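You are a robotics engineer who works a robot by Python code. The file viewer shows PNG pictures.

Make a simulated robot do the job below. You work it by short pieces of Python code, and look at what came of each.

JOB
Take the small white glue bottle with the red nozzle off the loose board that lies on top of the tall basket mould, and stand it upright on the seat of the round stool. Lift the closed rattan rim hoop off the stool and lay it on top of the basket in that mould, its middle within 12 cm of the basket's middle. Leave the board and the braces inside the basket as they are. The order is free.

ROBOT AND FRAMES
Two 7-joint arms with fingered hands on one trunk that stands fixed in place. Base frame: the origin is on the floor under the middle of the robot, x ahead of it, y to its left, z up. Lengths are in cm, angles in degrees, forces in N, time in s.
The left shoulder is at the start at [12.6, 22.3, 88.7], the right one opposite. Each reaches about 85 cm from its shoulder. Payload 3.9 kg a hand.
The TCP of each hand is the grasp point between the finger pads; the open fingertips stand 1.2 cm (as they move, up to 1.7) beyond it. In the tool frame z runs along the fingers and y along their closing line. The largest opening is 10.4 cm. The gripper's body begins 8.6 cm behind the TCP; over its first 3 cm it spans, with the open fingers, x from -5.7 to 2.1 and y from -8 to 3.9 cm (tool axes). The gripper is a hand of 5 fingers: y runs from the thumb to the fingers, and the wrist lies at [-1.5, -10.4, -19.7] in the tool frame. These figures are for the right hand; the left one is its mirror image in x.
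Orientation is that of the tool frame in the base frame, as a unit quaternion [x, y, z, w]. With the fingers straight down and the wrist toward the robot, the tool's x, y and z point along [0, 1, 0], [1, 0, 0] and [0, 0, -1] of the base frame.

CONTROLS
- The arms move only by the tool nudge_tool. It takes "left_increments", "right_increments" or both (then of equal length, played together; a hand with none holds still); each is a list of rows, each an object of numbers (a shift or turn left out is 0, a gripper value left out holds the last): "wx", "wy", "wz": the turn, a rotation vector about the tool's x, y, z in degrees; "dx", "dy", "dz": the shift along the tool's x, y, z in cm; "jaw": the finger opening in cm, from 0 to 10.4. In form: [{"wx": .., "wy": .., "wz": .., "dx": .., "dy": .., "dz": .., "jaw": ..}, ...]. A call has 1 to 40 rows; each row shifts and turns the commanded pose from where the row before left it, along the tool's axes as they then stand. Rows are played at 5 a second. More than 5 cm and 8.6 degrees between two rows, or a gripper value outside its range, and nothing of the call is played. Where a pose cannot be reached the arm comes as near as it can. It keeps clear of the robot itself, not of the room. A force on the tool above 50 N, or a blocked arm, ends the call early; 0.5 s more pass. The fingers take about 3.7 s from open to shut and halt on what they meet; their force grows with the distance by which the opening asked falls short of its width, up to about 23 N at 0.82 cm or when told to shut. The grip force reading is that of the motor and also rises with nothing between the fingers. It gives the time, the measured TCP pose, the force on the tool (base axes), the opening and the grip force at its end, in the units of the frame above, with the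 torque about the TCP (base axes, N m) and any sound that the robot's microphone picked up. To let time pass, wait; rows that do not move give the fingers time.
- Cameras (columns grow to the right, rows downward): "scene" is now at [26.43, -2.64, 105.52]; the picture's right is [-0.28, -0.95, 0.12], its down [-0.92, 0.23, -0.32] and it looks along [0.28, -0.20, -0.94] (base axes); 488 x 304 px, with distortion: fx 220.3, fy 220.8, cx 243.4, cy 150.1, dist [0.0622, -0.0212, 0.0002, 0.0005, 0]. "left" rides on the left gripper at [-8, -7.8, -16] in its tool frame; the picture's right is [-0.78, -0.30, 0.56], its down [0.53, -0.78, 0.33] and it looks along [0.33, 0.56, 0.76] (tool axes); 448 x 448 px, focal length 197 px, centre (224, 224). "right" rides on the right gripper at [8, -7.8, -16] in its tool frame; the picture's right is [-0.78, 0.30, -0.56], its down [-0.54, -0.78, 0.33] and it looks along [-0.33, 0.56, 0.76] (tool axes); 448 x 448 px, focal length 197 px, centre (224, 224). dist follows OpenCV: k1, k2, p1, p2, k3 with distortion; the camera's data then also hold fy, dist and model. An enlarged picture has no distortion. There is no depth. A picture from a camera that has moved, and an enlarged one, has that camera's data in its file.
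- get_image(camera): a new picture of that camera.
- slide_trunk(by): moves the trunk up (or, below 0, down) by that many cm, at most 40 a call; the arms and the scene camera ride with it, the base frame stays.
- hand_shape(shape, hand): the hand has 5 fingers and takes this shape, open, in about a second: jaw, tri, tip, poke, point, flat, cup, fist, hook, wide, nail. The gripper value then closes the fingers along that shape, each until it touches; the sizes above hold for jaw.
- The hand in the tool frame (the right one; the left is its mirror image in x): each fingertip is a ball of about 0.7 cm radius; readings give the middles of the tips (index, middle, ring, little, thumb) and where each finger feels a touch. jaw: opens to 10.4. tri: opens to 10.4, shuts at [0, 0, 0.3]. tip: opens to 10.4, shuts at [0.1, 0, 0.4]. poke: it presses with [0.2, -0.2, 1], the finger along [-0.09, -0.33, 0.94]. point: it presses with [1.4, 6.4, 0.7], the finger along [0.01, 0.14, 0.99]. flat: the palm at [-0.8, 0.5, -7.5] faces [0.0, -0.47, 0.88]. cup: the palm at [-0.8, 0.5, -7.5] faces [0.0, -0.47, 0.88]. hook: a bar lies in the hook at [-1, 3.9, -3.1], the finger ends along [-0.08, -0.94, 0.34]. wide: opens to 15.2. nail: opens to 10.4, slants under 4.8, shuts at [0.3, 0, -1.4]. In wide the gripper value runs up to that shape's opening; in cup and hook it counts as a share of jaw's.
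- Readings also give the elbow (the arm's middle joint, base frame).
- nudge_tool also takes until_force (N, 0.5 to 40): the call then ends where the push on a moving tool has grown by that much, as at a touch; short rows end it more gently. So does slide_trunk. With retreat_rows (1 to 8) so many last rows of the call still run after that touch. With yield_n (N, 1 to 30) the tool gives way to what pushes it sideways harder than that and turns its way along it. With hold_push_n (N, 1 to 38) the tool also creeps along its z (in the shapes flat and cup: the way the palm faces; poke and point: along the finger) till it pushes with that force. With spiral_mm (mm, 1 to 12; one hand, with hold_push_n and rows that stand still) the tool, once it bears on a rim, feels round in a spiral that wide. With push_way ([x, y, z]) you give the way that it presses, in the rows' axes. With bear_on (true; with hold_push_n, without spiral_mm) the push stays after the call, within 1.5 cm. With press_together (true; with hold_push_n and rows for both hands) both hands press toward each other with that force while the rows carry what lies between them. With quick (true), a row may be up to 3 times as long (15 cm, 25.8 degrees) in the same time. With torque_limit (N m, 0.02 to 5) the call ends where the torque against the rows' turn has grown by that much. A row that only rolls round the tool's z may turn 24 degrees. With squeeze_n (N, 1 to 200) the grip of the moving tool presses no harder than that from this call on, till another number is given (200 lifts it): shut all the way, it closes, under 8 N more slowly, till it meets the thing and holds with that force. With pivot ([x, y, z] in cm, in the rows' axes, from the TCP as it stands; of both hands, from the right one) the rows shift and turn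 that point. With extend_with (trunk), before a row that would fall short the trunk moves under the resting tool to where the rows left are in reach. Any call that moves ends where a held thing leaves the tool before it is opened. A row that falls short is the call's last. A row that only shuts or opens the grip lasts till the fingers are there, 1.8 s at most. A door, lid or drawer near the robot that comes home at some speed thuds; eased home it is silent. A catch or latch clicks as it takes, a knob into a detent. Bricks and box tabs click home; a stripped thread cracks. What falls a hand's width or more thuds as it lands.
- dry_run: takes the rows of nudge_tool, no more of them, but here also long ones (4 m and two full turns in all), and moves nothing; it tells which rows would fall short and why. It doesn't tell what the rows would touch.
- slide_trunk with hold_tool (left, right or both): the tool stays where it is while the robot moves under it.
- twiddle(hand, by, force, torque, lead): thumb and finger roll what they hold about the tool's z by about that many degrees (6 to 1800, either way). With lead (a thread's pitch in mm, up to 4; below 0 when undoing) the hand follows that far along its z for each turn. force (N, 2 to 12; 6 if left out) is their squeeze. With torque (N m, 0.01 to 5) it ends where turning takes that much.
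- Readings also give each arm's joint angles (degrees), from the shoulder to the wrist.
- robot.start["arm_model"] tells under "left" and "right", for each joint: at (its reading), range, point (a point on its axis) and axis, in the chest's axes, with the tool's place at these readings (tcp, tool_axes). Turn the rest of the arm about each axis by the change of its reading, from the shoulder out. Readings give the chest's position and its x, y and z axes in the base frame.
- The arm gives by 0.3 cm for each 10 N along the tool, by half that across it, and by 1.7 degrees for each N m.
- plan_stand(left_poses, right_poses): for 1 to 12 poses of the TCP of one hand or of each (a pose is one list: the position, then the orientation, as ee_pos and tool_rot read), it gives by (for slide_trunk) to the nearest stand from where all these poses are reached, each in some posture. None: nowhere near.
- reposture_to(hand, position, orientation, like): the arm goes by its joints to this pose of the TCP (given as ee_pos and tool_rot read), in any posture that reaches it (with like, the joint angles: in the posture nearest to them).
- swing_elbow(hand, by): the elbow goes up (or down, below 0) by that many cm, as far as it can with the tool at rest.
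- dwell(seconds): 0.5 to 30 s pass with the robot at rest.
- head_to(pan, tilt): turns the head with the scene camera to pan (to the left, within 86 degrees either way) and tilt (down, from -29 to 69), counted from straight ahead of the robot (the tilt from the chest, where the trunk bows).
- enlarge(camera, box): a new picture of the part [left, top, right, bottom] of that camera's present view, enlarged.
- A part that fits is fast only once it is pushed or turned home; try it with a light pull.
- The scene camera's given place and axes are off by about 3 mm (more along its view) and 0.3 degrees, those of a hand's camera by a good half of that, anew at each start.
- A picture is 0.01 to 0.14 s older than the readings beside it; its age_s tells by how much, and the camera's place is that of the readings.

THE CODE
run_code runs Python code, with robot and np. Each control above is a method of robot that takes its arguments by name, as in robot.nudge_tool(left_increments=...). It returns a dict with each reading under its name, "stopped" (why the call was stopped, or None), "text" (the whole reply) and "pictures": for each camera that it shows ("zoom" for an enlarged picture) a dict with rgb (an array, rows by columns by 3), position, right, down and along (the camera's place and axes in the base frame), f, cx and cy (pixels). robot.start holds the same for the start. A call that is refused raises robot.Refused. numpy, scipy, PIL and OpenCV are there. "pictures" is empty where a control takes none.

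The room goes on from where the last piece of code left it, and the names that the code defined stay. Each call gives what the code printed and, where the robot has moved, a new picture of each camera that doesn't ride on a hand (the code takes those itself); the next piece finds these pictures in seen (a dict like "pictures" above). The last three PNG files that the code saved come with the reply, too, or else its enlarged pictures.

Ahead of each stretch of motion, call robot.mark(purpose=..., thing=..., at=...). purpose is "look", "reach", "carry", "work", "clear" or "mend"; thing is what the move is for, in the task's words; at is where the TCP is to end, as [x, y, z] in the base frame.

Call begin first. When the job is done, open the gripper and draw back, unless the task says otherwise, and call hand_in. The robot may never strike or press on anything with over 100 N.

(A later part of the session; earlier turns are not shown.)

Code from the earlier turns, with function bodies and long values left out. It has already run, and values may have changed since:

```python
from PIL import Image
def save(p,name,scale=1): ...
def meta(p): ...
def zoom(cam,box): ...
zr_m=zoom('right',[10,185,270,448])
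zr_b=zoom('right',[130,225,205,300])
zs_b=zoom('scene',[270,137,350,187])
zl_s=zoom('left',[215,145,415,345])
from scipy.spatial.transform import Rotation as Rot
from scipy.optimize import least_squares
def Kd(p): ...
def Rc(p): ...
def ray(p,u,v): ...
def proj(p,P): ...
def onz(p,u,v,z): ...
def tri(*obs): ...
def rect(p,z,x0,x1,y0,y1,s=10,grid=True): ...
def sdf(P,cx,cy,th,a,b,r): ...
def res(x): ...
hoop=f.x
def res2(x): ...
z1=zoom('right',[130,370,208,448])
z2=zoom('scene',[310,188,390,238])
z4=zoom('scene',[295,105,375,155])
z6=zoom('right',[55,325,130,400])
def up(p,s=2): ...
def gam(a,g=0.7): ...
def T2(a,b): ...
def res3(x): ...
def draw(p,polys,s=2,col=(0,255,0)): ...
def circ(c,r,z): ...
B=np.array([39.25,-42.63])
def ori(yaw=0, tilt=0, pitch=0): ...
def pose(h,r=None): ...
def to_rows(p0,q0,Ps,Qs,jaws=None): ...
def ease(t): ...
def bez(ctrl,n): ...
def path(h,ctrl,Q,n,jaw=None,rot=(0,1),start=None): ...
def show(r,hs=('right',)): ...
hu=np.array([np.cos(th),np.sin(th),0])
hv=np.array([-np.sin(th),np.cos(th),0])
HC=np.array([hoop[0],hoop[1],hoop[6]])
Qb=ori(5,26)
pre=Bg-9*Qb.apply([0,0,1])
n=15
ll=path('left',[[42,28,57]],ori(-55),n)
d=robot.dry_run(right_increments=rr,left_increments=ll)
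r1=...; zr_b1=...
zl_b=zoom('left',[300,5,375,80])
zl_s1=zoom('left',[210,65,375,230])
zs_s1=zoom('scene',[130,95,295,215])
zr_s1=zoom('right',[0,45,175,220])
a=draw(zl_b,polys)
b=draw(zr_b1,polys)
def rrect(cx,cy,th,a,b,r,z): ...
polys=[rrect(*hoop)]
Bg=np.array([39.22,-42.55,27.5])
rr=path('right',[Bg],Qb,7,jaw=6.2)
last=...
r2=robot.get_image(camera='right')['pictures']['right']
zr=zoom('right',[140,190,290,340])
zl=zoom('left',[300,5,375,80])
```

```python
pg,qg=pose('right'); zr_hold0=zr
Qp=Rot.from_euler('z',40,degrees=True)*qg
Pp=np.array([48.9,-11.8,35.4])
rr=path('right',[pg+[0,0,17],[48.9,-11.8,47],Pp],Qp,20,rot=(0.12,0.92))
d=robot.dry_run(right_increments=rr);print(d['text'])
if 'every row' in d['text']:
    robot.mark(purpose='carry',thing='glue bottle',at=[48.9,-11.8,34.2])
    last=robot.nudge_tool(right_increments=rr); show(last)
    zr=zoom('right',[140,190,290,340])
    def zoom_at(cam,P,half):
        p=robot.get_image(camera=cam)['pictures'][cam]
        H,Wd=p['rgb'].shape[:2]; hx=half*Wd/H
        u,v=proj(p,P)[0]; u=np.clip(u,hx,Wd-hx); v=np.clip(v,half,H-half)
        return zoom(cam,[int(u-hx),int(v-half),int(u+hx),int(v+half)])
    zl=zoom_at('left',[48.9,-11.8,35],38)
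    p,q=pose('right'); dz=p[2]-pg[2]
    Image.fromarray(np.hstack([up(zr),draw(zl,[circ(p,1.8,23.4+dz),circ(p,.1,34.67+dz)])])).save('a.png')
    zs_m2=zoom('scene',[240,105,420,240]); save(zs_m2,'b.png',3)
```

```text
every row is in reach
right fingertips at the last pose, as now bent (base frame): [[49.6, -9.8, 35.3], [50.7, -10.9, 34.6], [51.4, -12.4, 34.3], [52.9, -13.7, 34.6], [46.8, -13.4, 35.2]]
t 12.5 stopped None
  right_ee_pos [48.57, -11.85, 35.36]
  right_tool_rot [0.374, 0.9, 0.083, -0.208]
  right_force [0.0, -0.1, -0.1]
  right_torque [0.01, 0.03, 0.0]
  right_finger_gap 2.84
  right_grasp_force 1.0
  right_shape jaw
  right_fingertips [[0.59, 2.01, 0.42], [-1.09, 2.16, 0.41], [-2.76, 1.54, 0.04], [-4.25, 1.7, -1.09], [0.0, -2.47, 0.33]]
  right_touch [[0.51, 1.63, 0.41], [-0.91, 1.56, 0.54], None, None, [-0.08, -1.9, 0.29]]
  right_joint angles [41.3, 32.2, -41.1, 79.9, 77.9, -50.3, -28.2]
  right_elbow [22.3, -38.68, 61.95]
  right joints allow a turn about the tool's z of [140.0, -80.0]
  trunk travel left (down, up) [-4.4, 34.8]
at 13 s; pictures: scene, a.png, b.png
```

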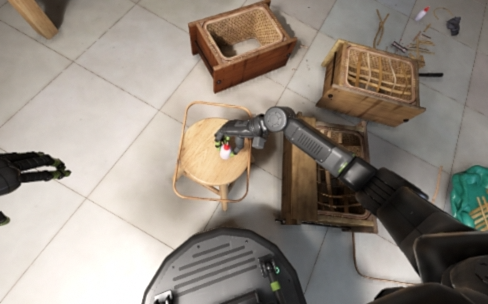

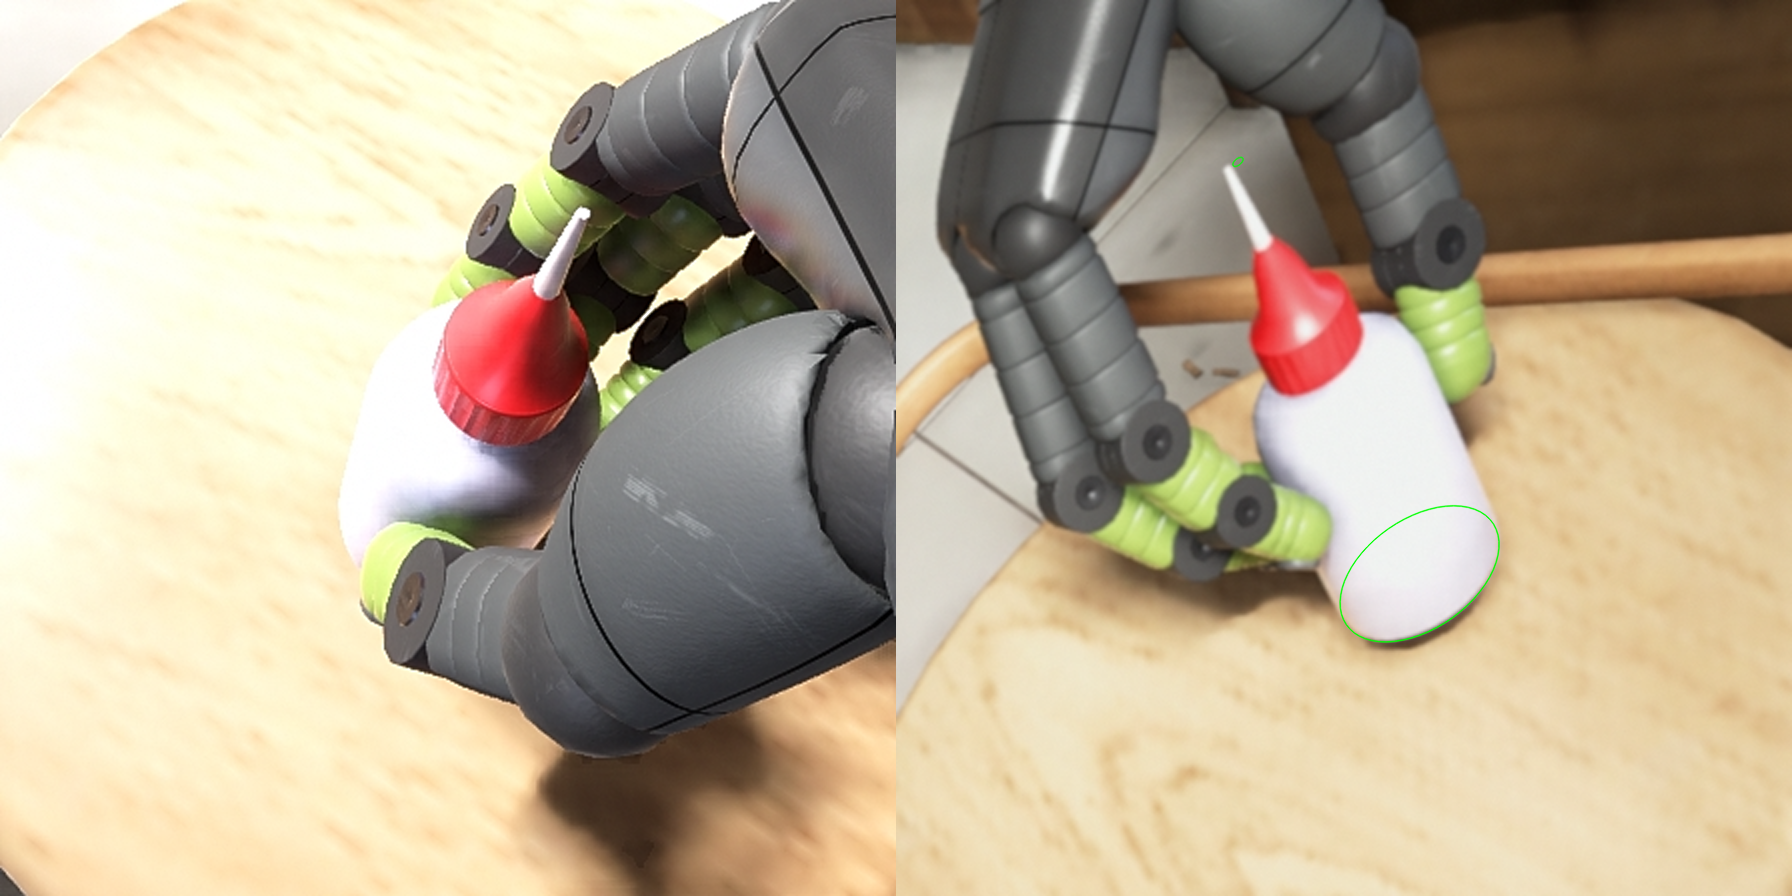

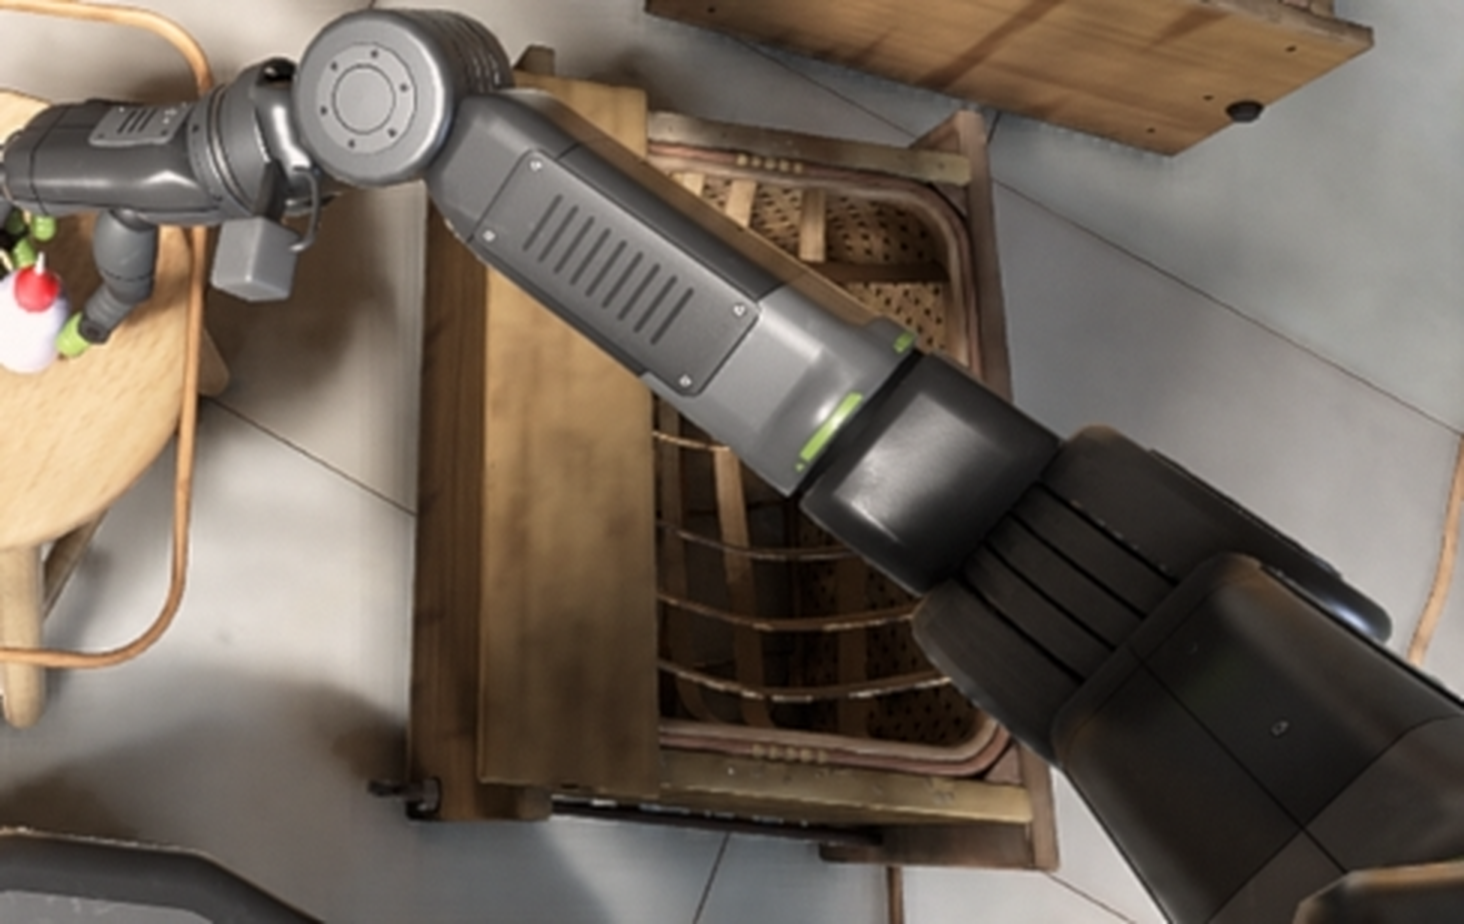

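```python
p,q=pose('right')
print('tip',tri((zr,584/2,212/2),(zl,(1228-896)/2,167/2)))
rr=path('right',[[p[0],p[1],34.0]],ori(45,24.5),6)
last=robot.nudge_tool(right_increments=rr+[{},{}],until_force=2.0); show(last)
zr=zoom('right',[140,190,290,340]); zl=zoom_at('left',[48.9,-11.8,35],38)
p,q=pose('right'); dz=p[2]-pg[2]
Image.fromarray(np.hstack([up(zr),draw(zl,[circ(p,1.8,23.4+dz),circ(p,.1,34.67+dz)])])).save('a.png')
```

```text
tip (array([ 48.84, -11.97,  42.39]), [0.02, 0.02])
t 14.6 stopped stopped in row 8 (right hand): the force on the tool changed by as much as was asked; the commanded pose now lies on the row's line, as far along as the tool got
  right_ee_pos [48.72, -11.6, 34.1]
  right_tool_rot [0.372, 0.904, 0.082, -0.197]
  right_force [-0.2, 0.2, 0.9]
  right_mean force [-0.19, -0.51, 1.03]
  right_torque [0.01, -0.03, -0.01]
  right_finger_gap 2.83
  right_grasp_force 4.6
  right_shape jaw
  right_fingertips [[0.59, 2.01, 0.42], [-1.09, 2.16, 0.41], [-2.76, 1.54, 0.04], [-4.25, 1.7, -1.09], [-0.04, -2.46, 0.25]]
  right_touch [[0.45, 1.45, 0.3], [-0.81, 1.58, 0.49], None, None, [0.02, -1.75, 0.35]]
  right_joint angles [40.8, 31.1, -41.3, 78.1, 77.2, -48.6, -30.5]
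  right_elbow [22.36, -38.2, 61.57]
  right joints allow a turn about the tool's z of [190.0, -70.0]
  trunk travel left (down, up) [-4.4, 34.8]
at 15 s; pictures: scene, a.png
```

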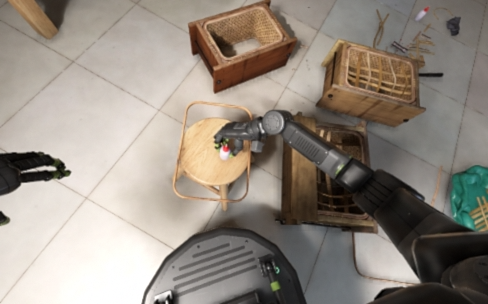

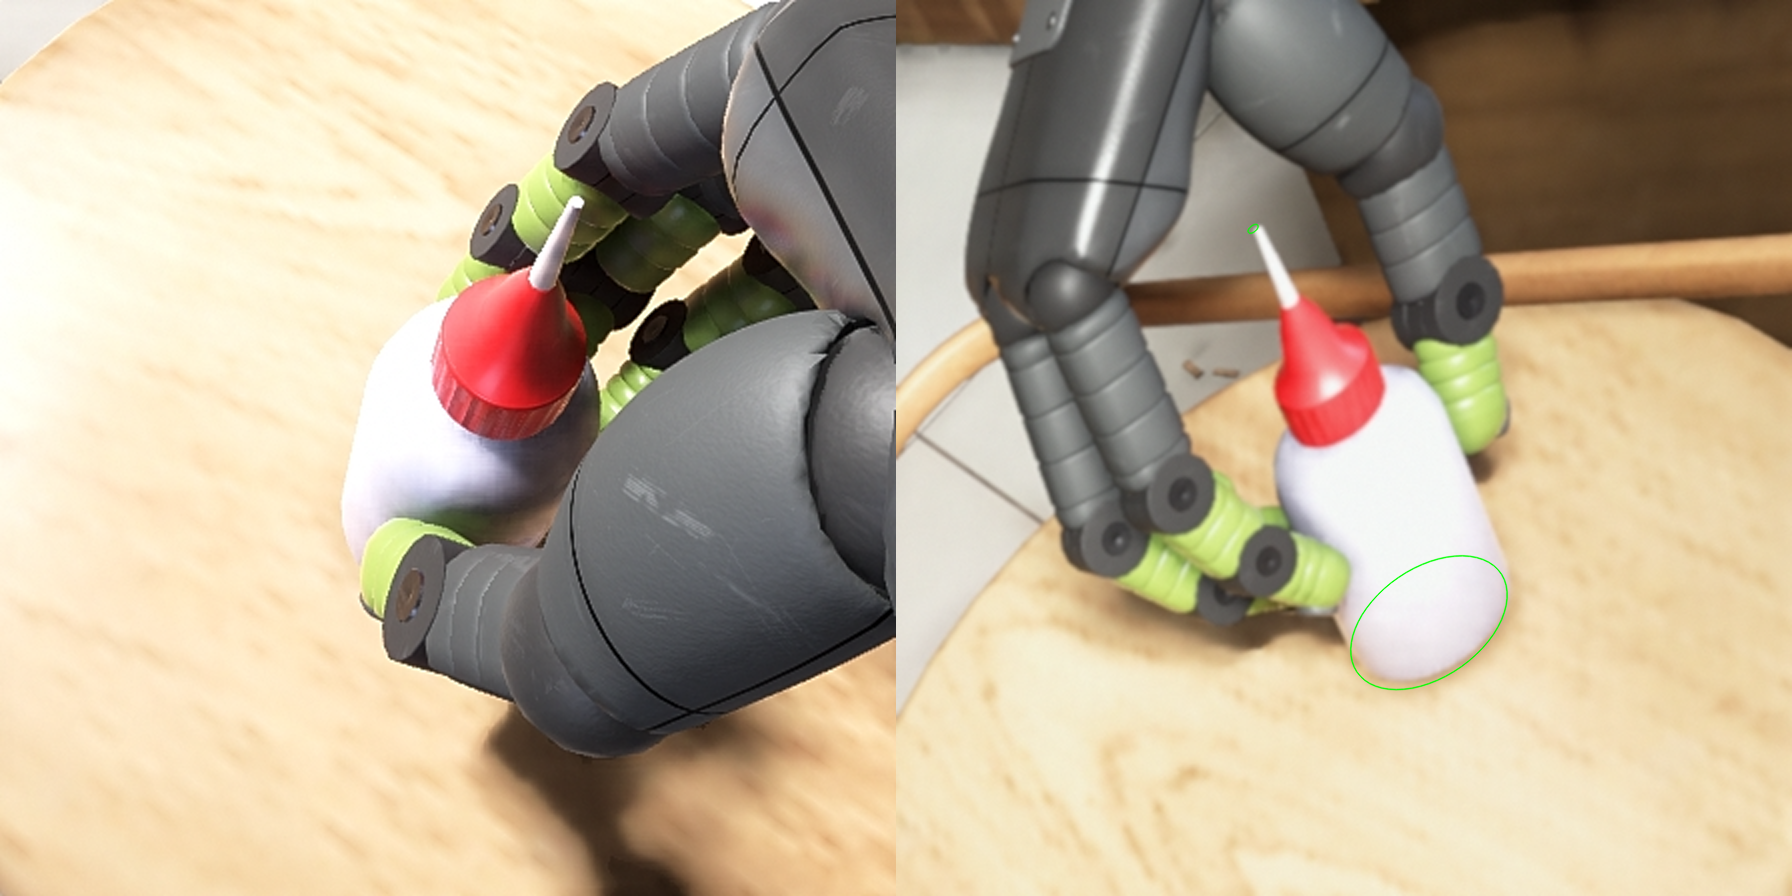

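```python
p,q=pose('right'); BS=np.array([48.75,-11.7])
hoop[6]=30.6; HC[2]=30.6; G=HC+hoop[4]*hv
Qh=ori(90+np.degrees(hoop[2]))
def replay(p,q,rows):
    out=[]
    for r in rows:
        p=p+q.apply([r.get('dx',0),r.get('dy',0),r.get('dz',0)]); q=q*Rot.from_rotvec([r.get('wx',0),r.get('wy',0),r.get('wz',0)],degrees=True); out.append((p,q))
    return out
top=p+[1.2,-0.6,11.5]
r1_=[{'jaw':6.6}]+path('right',[p+[0.5,-0.5,6],top],ori(48,20),8,rot=(0.4,1))
r2_=path('right',[top+[3,7,2.5],G+[0,0,15],G+[0,0,5]],Qh,13,jaw=3.6,start=(top,ori(48,20)),rot=(0,0.85))
sph=np.array([[0,-3.9,.3,.8],[0,-4.5,-2,1],[0,-5,-5.5,1.4],[-1,-5,-9,2.5],[-1.5,-5.6,-13.3,4],[-1.5,-10.4,-19.7,5],[8,-7.8,-16,2.5],[.6,3.9,.4,.8],[-1.1,3.9,.4,.8]])
bot=np.array([[*BS,z,r] for z,r in [(31,1.9),(33,1.9),(35,1.9),(37,1.1),(39,.5),(41.3,.2)]])
for P,Q in replay(p,q,r1_+r2_):
    S=P+Q.apply(sph[:,:3]); D=np.linalg.norm(S[:,None]-bot[None,:,:3],axis=2)-sph[:,3:4]-bot[:,3]
    print(P,round(D.min(),1),end=' | ')
print(robot.dry_run(right_increments=r1_+r2_)['text'])
```

```text
[ 48.72 -11.6   34.1 ] 1.2 | [ 48.76 -11.64  34.54] 1.2 | [ 48.87 -11.73  35.78] 1.2 | [ 49.04 -11.86  37.65] 1.8 | [ 49.26 -11.99  39.85] 2.5 | [ 49.5  -12.1   42.05] 2.8 | [ 49.71 -12.16  43.92] 3.4 | [ 49.86 -12.19  45.16] 4.1 | [ 49.92 -12.2   45.6 ] 4.4 | [ 50.04 -11.91  45.7 ] 4.3 | [ 50.4  -11.07  45.96] 4.0 | [50.99 -9.68 46.28] 3.8 | [51.77 -7.83 46.49] 4.0 | [52.69 -5.62 46.38] 4.8 | [53.65 -3.27 45.74] 6.1 | [54.54 -1.1  44.41] 7.6 | [55.21  0.55 42.49] 8.7 | [55.61  1.55 40.36] 9.3 | [55.8   2.03 38.41] 9.2 | [55.87  2.21 36.88] 8.9 | [55.89  2.25 35.93] 8.7 | [55.89  2.25 35.6 ] 8.6 | every row is in reach
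right fingertips at the last pose, as now bent (base frame): [[55.9, 4.2, 35.2], [57.6, 3.7, 35.2], [58.9, 2.6, 35.6], [60.4, 2.3, 36.8], [55.0, -0.1, 35.3]]
at 15 s; pictures: scene
```

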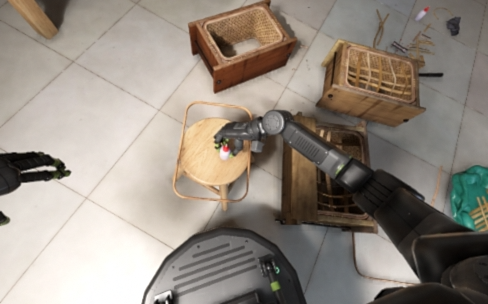

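```python
robot.mark(purpose='clear',thing='glue bottle',at=top.tolist())
last=robot.nudge_tool(right_increments=r1_); show(last)
if last['stopped'] is None:
    robot.mark(purpose='reach',thing='rattan rim hoop',at=(G+[0,0,0.5]).tolist())
    r2_=path('right',[top+[3,7,2.5],G+[0,0,15],G+[0,0,4.5]],Qh,13,jaw=3.6,rot=(0,0.85))
    last=robot.nudge_tool(right_increments=r2_); show(last)
r3=robot.get_image(camera='right')['pictures']['right']
zr3=zoom('right',[115,175,295,355]); zl3=zoom_at('left',[53,-3,34],55)
polys=[rrect(*hoop)]
p,q=pose('right')
Image.fromarray(np.hstack([draw(zr3,polys),draw(zl3,polys+[circ(BS,1.8,30.2),circ(BS,.1,41.4)])])).save('a.png'); save(r3,'b.png',2)
```

```text
t 17.9 stopped None
  right_ee_pos [49.99, -12.4, 45.55]
  right_tool_rot [0.355, 0.919, 0.062, -0.162]
  right_force [-0.2, 0.0, -0.4]
  right_torque [0.0, 0.0, 0.0]
  right_finger_gap 6.77
  right_grasp_force 0.0
  right_shape jaw
  right_fingertips [[0.6, 3.98, 0.45], [-1.13, 4.04, 0.4], [-2.71, 4.14, 0.14], [-4.29, 4.18, -1.23], [-0.09, -4.09, 0.34]]
  right_joint angles [45.4, 39.5, -39.7, 98.7, 70.9, -58.1, -13.4]
  right_elbow [23.35, -42.5, 65.11]
  right joints allow a turn about the tool's z of [100.0, -160.0]
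  trunk travel left (down, up) [-4.4, 34.8]
t 20.8 stopped None
  right_ee_pos [55.72, 2.63, 35.16]
  right_tool_rot [0.168, 0.986, 0.001, 0.001]
  right_force [-0.6, -0.6, -0.4]
  right_torque [0.03, 0.02, -0.01]
  right_finger_gap 3.46
  right_grasp_force 0.0
  right_shape jaw
  right_fingertips [[0.62, 2.43, 0.41], [-1.13, 2.53, 0.39], [-2.7, 2.64, 0.11], [-4.29, 2.73, -1.2], [0.01, -2.58, 0.26]]
  right_joint angles [57.3, 11.5, -56.7, 66.5, 55.8, -47.6, -37.8]
  right_elbow [31.05, -27.23, 62.14]
  right joints allow a turn about the tool's z of [90.0, -50.0]
  trunk travel left (down, up) [-4.4, 34.8]
at 21 s; pictures: scene, a.png, b.png
```

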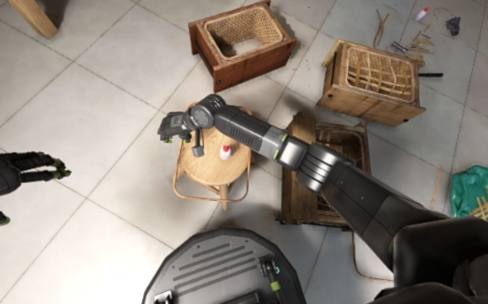

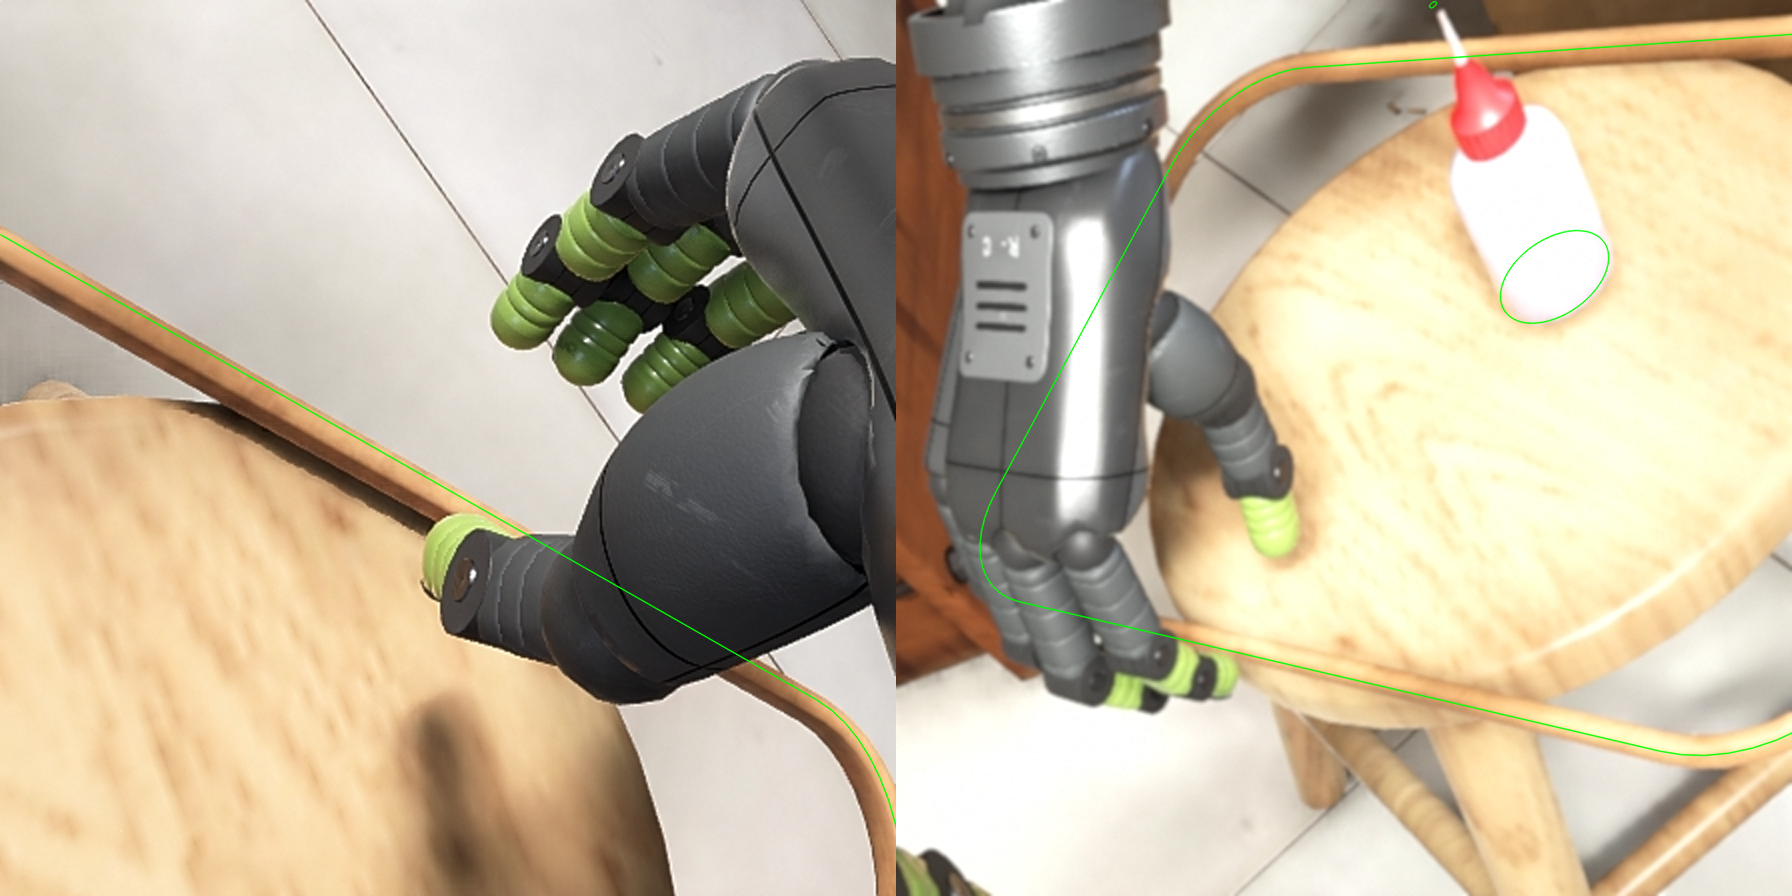

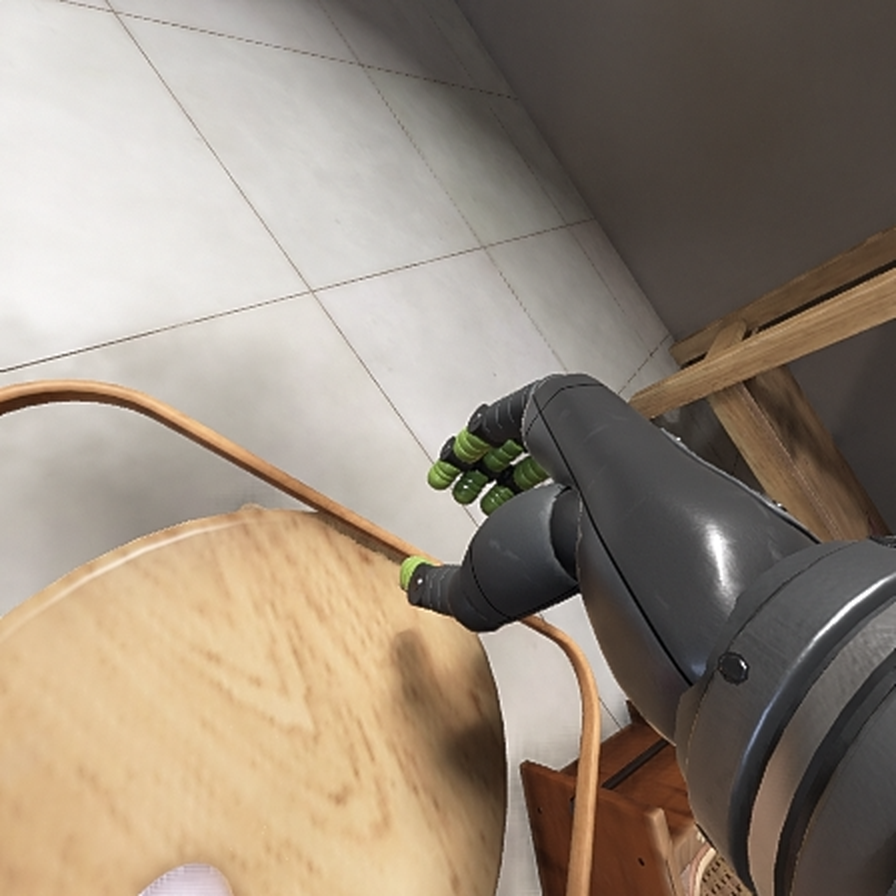

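```python
def plane(p,a,b):
    o,d1=ray(p,*a);_,d2=ray(p,*b);n=np.cross(d1,d2);n/=np.linalg.norm(n);return n,n@o
pl=[plane(zr3,(0,254/2),(760/2,678/2)),plane(zl3,((1300-896)/2,662/2),((1620-896)/2,735/2)),plane(zr_s1,(0,206/2),((1300-896)/2,133/2)),plane(zs_s1,(515/3,170/3),(436/3,640/3)),plane(zl_s,(110/2,680/2),(95/2,300/2))]
for n,c in pl:
    # v coordinate at u=0 for z=30.6, and slope dv/dz
    v=(c-n@HC)/(n@hv); print('v',round(v,2),'dv/dz',round(-n[2]/(n@hv),2),'dv/du deg',round(np.degrees(-(n@hu)/(n@hv)),2))
zr4=zoom_at('right',G-2*hu,38); zl4=zoom_at('left',G,38)
def bar(v,z): return np.array([HC*[1,1,0]+v*hv+u*hu+[0,0,z] for u in (-12,12)])
polys=[bar(11.6,30.0),bar(11.6,31.25),bar(12.35,31.25),bar(12.35,30.0)]
p,q=pose('right'); tips=p+q.apply(np.array(last['right_fingertips']))
polys+=[circ(t,0.1,t[2]) for t in tips]
Image.fromarray(np.hstack([draw(zr4,polys),draw(zl4,polys)])).save('a.png')
```

```text
v 11.87 dv/dz -0.36 dv/du deg 0.25
v 12.01 dv/dz 0.42 dv/du deg 0.13
v 11.97 dv/dz -2.42 dv/du deg 0.59
v 12.26 dv/dz -0.19 dv/du deg 0.08
v 12.06 dv/dz -0.57 dv/du deg -0.29
at 21 s; pictures: a.png
```

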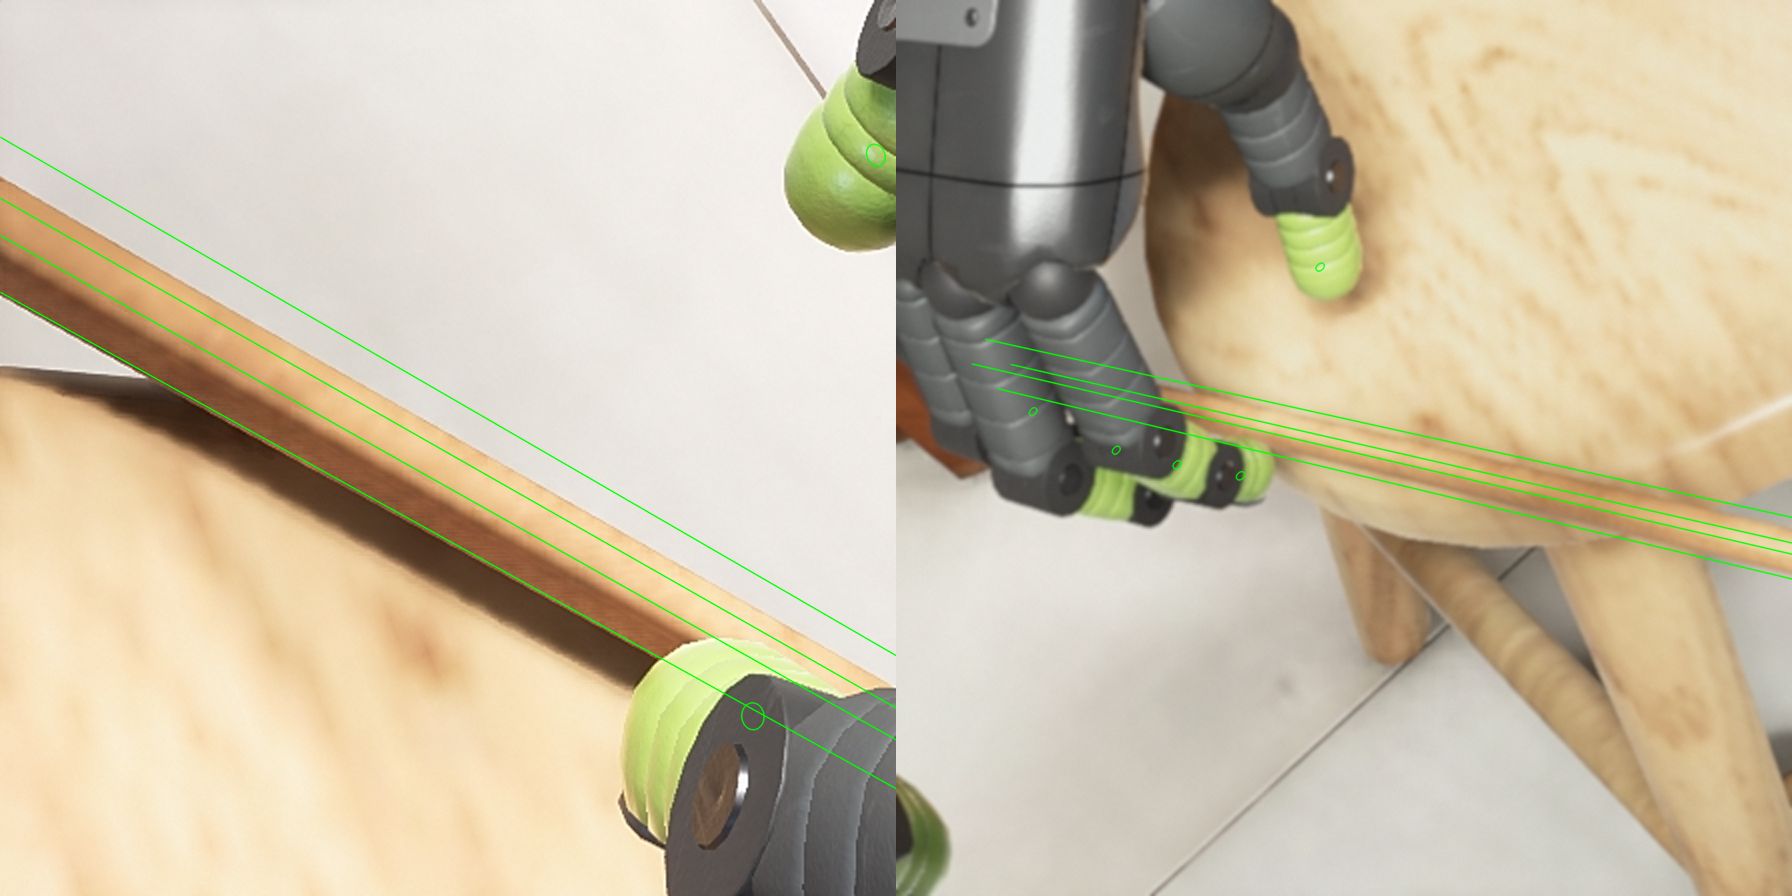

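```python
hoop[4]=12.05
G=HC+11.95*hv-0.3*hu; G[2]=30.92
Qh=ori(90+np.degrees(hoop[2])+0.2,0,3)
robot.mark(purpose='reach',thing='rattan rim hoop',at=G.tolist())
last=robot.nudge_tool(right_increments=path('right',[G],Qh,8,jaw=2.2),until_force=3); show(last)
p,q=pose('right'); print('rel',(p-HC)@hu,(p-HC)@hv,p[2],(Qh.inv()*q).as_rotvec(degrees=True))
tips=p+q.apply(np.array(last['right_fingertips'])); print(np.c_[(tips-HC)@hu,(tips-HC)@hv,tips[:,2]])
zr4=zoom_at('right',G,45); zl4=zoom_at('left',G,38)
Image.fromarray(np.hstack([up(zr4),up(zl4)])).save('a.png')
```

```text
t 23.2 stopped None
  right_ee_pos [55.74, 1.86, 31.03]
  right_tool_rot [0.172, 0.985, -0.028, -0.005]
  right_force [0.5, 0.3, 1.1]
  right_torque [-0.01, -0.01, 0.02]
  right_finger_gap 2.38
  right_grasp_force 0.0
  right_shape jaw
  right_fingertips [[0.59, 1.73, 0.39], [-1.07, 1.84, 0.46], [-2.63, 1.87, 0.1], [-4.26, 2.08, -1.22], [0.02, -1.86, 0.26]]
  right_joint angles [57.6, 7.7, -57.5, 56.0, 56.4, -44.9, -42.4]
  right_elbow [31.25, -25.03, 61.86]
  right joints allow a turn about the tool's z of [90.0, -30.0]
  trunk travel left (down, up) [-4.4, 34.8]
rel -0.008889807500054137 11.750858781329269 31.03 [0.26 0.02 0.13]
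[[-0.6  13.46 30.54]
 [ 1.06 13.56 30.47]
 [ 2.62 13.62 30.82]
 [ 4.25 13.9  32.13]
 [-0.03  9.88 30.88]]
at 23 s; pictures: scene, a.png
```

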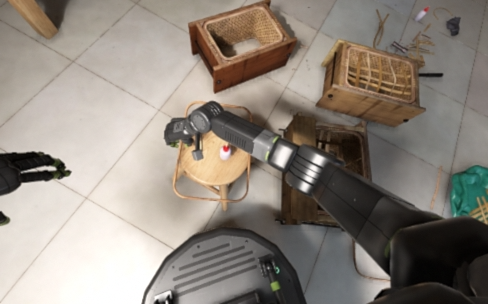

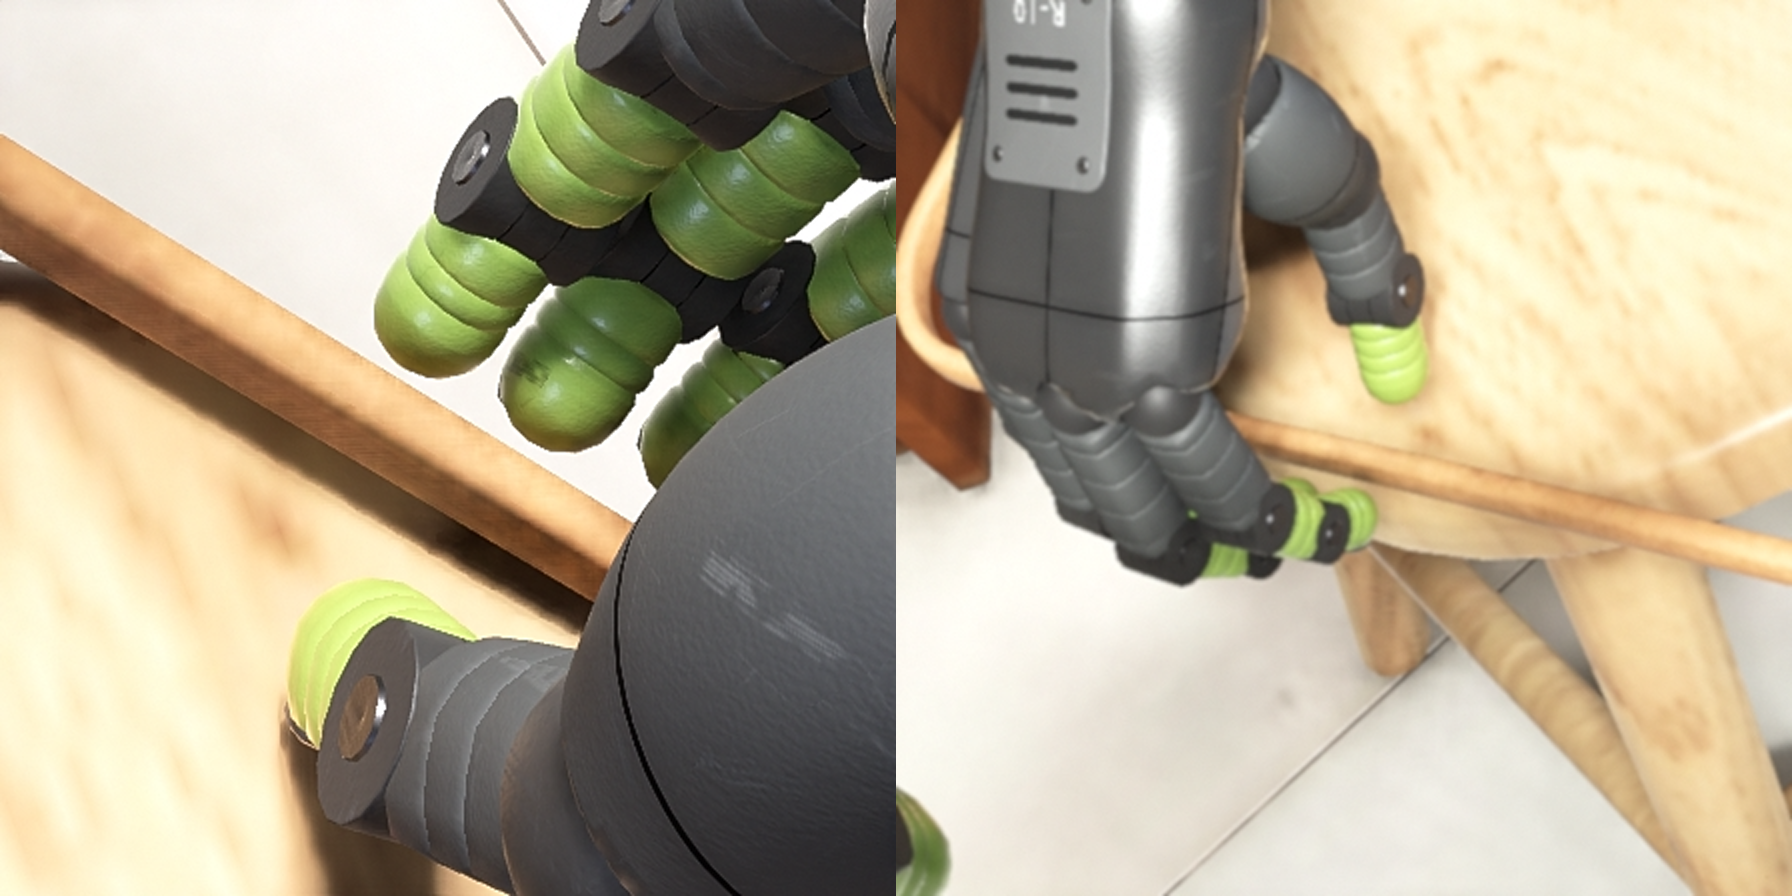

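```python
last=robot.nudge_tool(right_increments=[{'dy':0.25,'dz':0.08,'jaw':1.6},{'jaw':0.0},{},{}],squeeze_n=200); show(last)
p,q=pose('right'); print('rel',(p-HC)@hu,(p-HC)@hv,p[2],(Qh.inv()*q).as_rotvec(degrees=True))
tips=p+q.apply(np.array(last['right_fingertips'])); print(np.c_[(tips-HC)@hu,(tips-HC)@hv,tips[:,2]])
zr4=zoom_at('right',G,45); zl4=zoom('left',[210,65,375,230])
Image.fromarray(np.hstack([up(zr4),draw(zl4,[rrect(*hoop)])])).save('a.png')
zs=zoom('scene',[130,95,295,215]); Image.fromarray(draw(zs,[rrect(*hoop)],2)).save('b.png')
```

```text
t 24.6 stopped None
  right_ee_pos [55.55, 2.3, 30.89]
  right_tool_rot [0.172, 0.985, -0.025, -0.005]
  right_force [1.1, 2.3, 0.8]
  right_mean force [0.79, 1.01, 0.54]
  right_torque [0.08, -0.04, 0.01]
  right_finger_gap 1.04
  right_grasp_force 23.1
  right_shape jaw
  right_fingertips [[0.47, 1.14, 0.35], [-1.01, 1.01, 0.33], [-2.66, 0.88, -0.11], [-4.25, 0.96, -1.18], [0.07, -0.43, 0.04]]
  right_touch [[0.47, 0.66, 0.34], [-0.85, 0.68, 0.72], [-2.65, 0.31, -0.13], None, [0.05, -0.05, 0.06]]
  right_joint angles [57.7, 7.3, -57.5, 55.5, 56.4, -44.6, -42.6]
  right_elbow [31.35, -24.93, 61.87]
  right joints allow a turn about the tool's z of [90.0, -30.0]
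  trunk travel left (down, up) [-4.4, 34.8]
rel -0.3371784812777552 12.100038601292107 30.89 [-0.08  0.08  0.13]
[[-0.81 13.22 30.48]
 [ 0.67 13.09 30.51]
 [ 2.32 12.99 30.95]
 [ 3.91 13.12 32.01]
 [-0.41 11.67 30.87]]
at 25 s; pictures: scene, a.png, b.png
```

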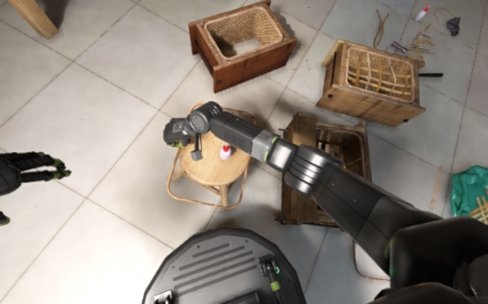

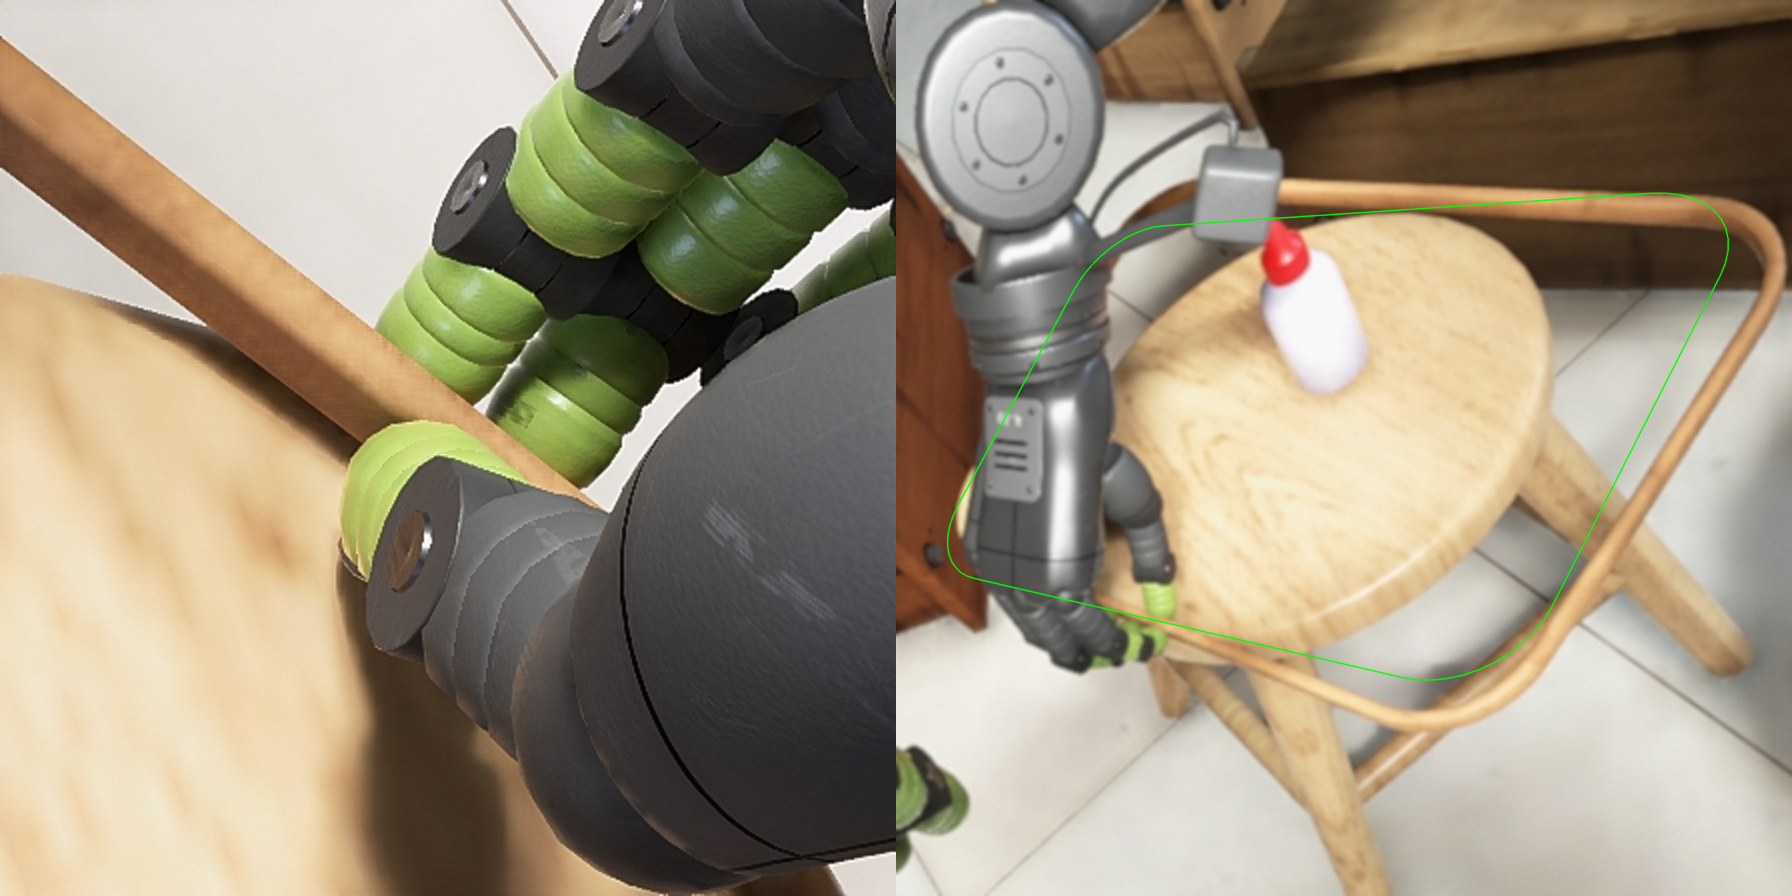

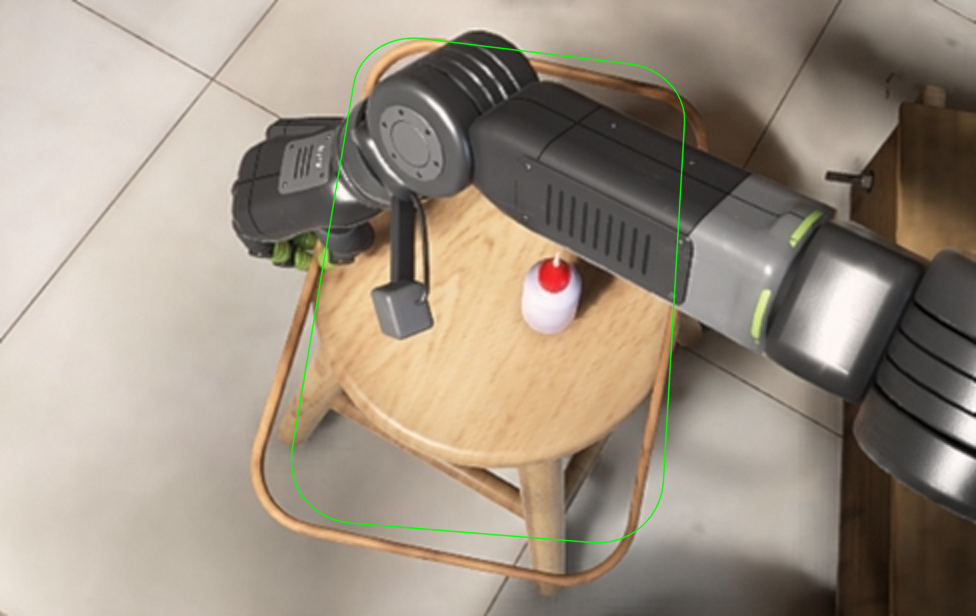

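```python
HM=rrect(0,0,0,17.7,12.1,4.33,0)
HMd=np.concatenate([np.linspace(HM[i],HM[i+1],max(2,int(np.linalg.norm(HM[i+1]-HM[i])/0.5)),endpoint=False) for i in range(len(HM)-1)]+[HM[:1]])
def hpose(x): return np.array(x[:3]),Rot.from_euler('ZYX',x[3:6],degrees=True)
def hpts(x): c,R=hpose(x); return c+R.apply(HMd)
def segd(pts,uv):
    a=uv[:-1];b=uv[1:];d=b-a
    ok=(a[:,0]>-9000)&(b[:,0]>-9000);a=a[ok];d=d[ok]
    t=np.clip(((pts[:,None]-a)*d).sum(2)/((d*d).sum(1)+1e-12),0,1)
    e=pts[:,None]-a-t[...,None]*d;D=np.linalg.norm(e,axis=2);j=D.argmin(1);i=np.arange(len(pts))
    return D[i,j]*np.sign(d[j,0]*e[i,j,1]-d[j,1]*e[i,j,0])
def fit_hoop(obs,x0):
    def res(x):
        P=hpts(x)
        return np.concatenate([segd(np.array(pts,float),proj(p,P))/p['f']*((x[:3]-p['position'])@p['along']) for p,pts in obs])
    f=least_squares(res,x0,loss='soft_l1',f_scale=0.2); print('hoop',f.x,'rms',f.fun.std().round(2),'max',np.abs(f.fun).max().round(2)); return f.x
ol=(np.array([(1200,645),(1300,685),(1400,719),(1460,716),(1520,673),(1600,570),(1700,413),(1765,295),(1772,245),(1735,215),(1600,205),(1450,197),(1300,190),(1170,200),(1125,240),(962,510)])-[896,0])/2
os_=np.array([(312,275),(285,370),(260,450),(265,495),(300,526),(400,551),(540,578),(590,575),(625,540),(645,450),(665,360),(700,130),(685,100),(600,79),(550,68),(420,47),(375,78)])/2
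or_=np.array([(0,103),(150,222),(340,372)])/2
hx=fit_hoop([(zl4,ol),(zs,os_),(zr4,or_)],np.array([50.5,-8.5,30.8,-27,0,0]))
def inhand(x):
    p,q=pose('right');c,R=hpose(x);return q.inv().apply(c-p),q.inv()*R
ch,Rh=inhand(hx); print(ch, hpts(hx)[:,2].min(),hpts(hx)[:,2].max())
```

```text
hoop [ 50.39  -8.4   31.16 -27.05  -0.2   -2.27] rms 0.14 max 0.38
[  1.23 -11.81   0.34] 30.631298464176925 31.681834385785468
at 25 s; pictures: none, as the robot has not moved
```

```python
zl_m=zoom('left',[265,0,448,183])
obs=[(z2,(np.array([(110,905),(350,928),(560,950),(640,955),(690,915),(702,840),(690,620)])-[0,616])/2),
(z1,(np.array([(900,235),(1100,455),(1300,660),(1400,692),(1520,650),(1650,465),(1780,235)])-[896,0])/2),
(z6,np.array([(530,400),(700,570),(880,750)])/2),
(z4,np.array([(265,285),(550,322),(820,600)])/2),
(zs_m2,np.array([(680,168),(860,183),(925,202),(955,260),(962,340)])/3),
(zl_b,np.array([(40,480),(130,310),(240,175),(340,100),(430,55)])/2)]
def res(x):
    P=rrect(*x); return np.concatenate([segd(pts,proj(p,P))/p['f']*(([x[0],x[1],x[6]]-p['position'])@p['along']) for p,pts in obs]+[[x[4]-12.1]])
f=least_squares(res,[36,-53.5,-.37,17.6,12.1,4,22],loss='soft_l1',f_scale=.2); rim=f.x; print(rim,np.degrees(rim[2]),f.fun.std())
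bc=[onz(zr_m,108,337,23.25),onz(zr_m,27,257,23.25),onz(zr_m,339,27,23.25),onz(zr_m,374,72,23.25)]
ru=np.array([np.cos(rim[2]),np.sin(rim[2]),0]);rv=np.array([-ru[1],ru[0],0]);RC=np.array([rim[0],rim[1],rim[6]])
print([(round((b-RC)@ru,1),round((b-RC)@rv,1)) for b in bc])
polys=[rrect(*rim),np.array(bc+bc[:1])]
Image.fromarray(gam(np.hstack([draw(zl_m,polys),draw(r1,polys)]))).save('a.png')
Image.fromarray(gam(np.hstack([draw(zr_m,polys),draw(r2,polys)]))).save('b.png')
```

```text
[ 34.22 -56.2   -0.37  17.91  12.12   3.59  20.93] -21.162234631976013 0.25165872015597823
[(np.float64(-21.8), np.float64(9.7)), (np.float64(-21.8), np.float64(19.5)), (np.float64(21.0), np.float64(19.2)), (np.float64(20.9), np.float64(9.7))]
at 25 s; pictures: a.png, b.png
```

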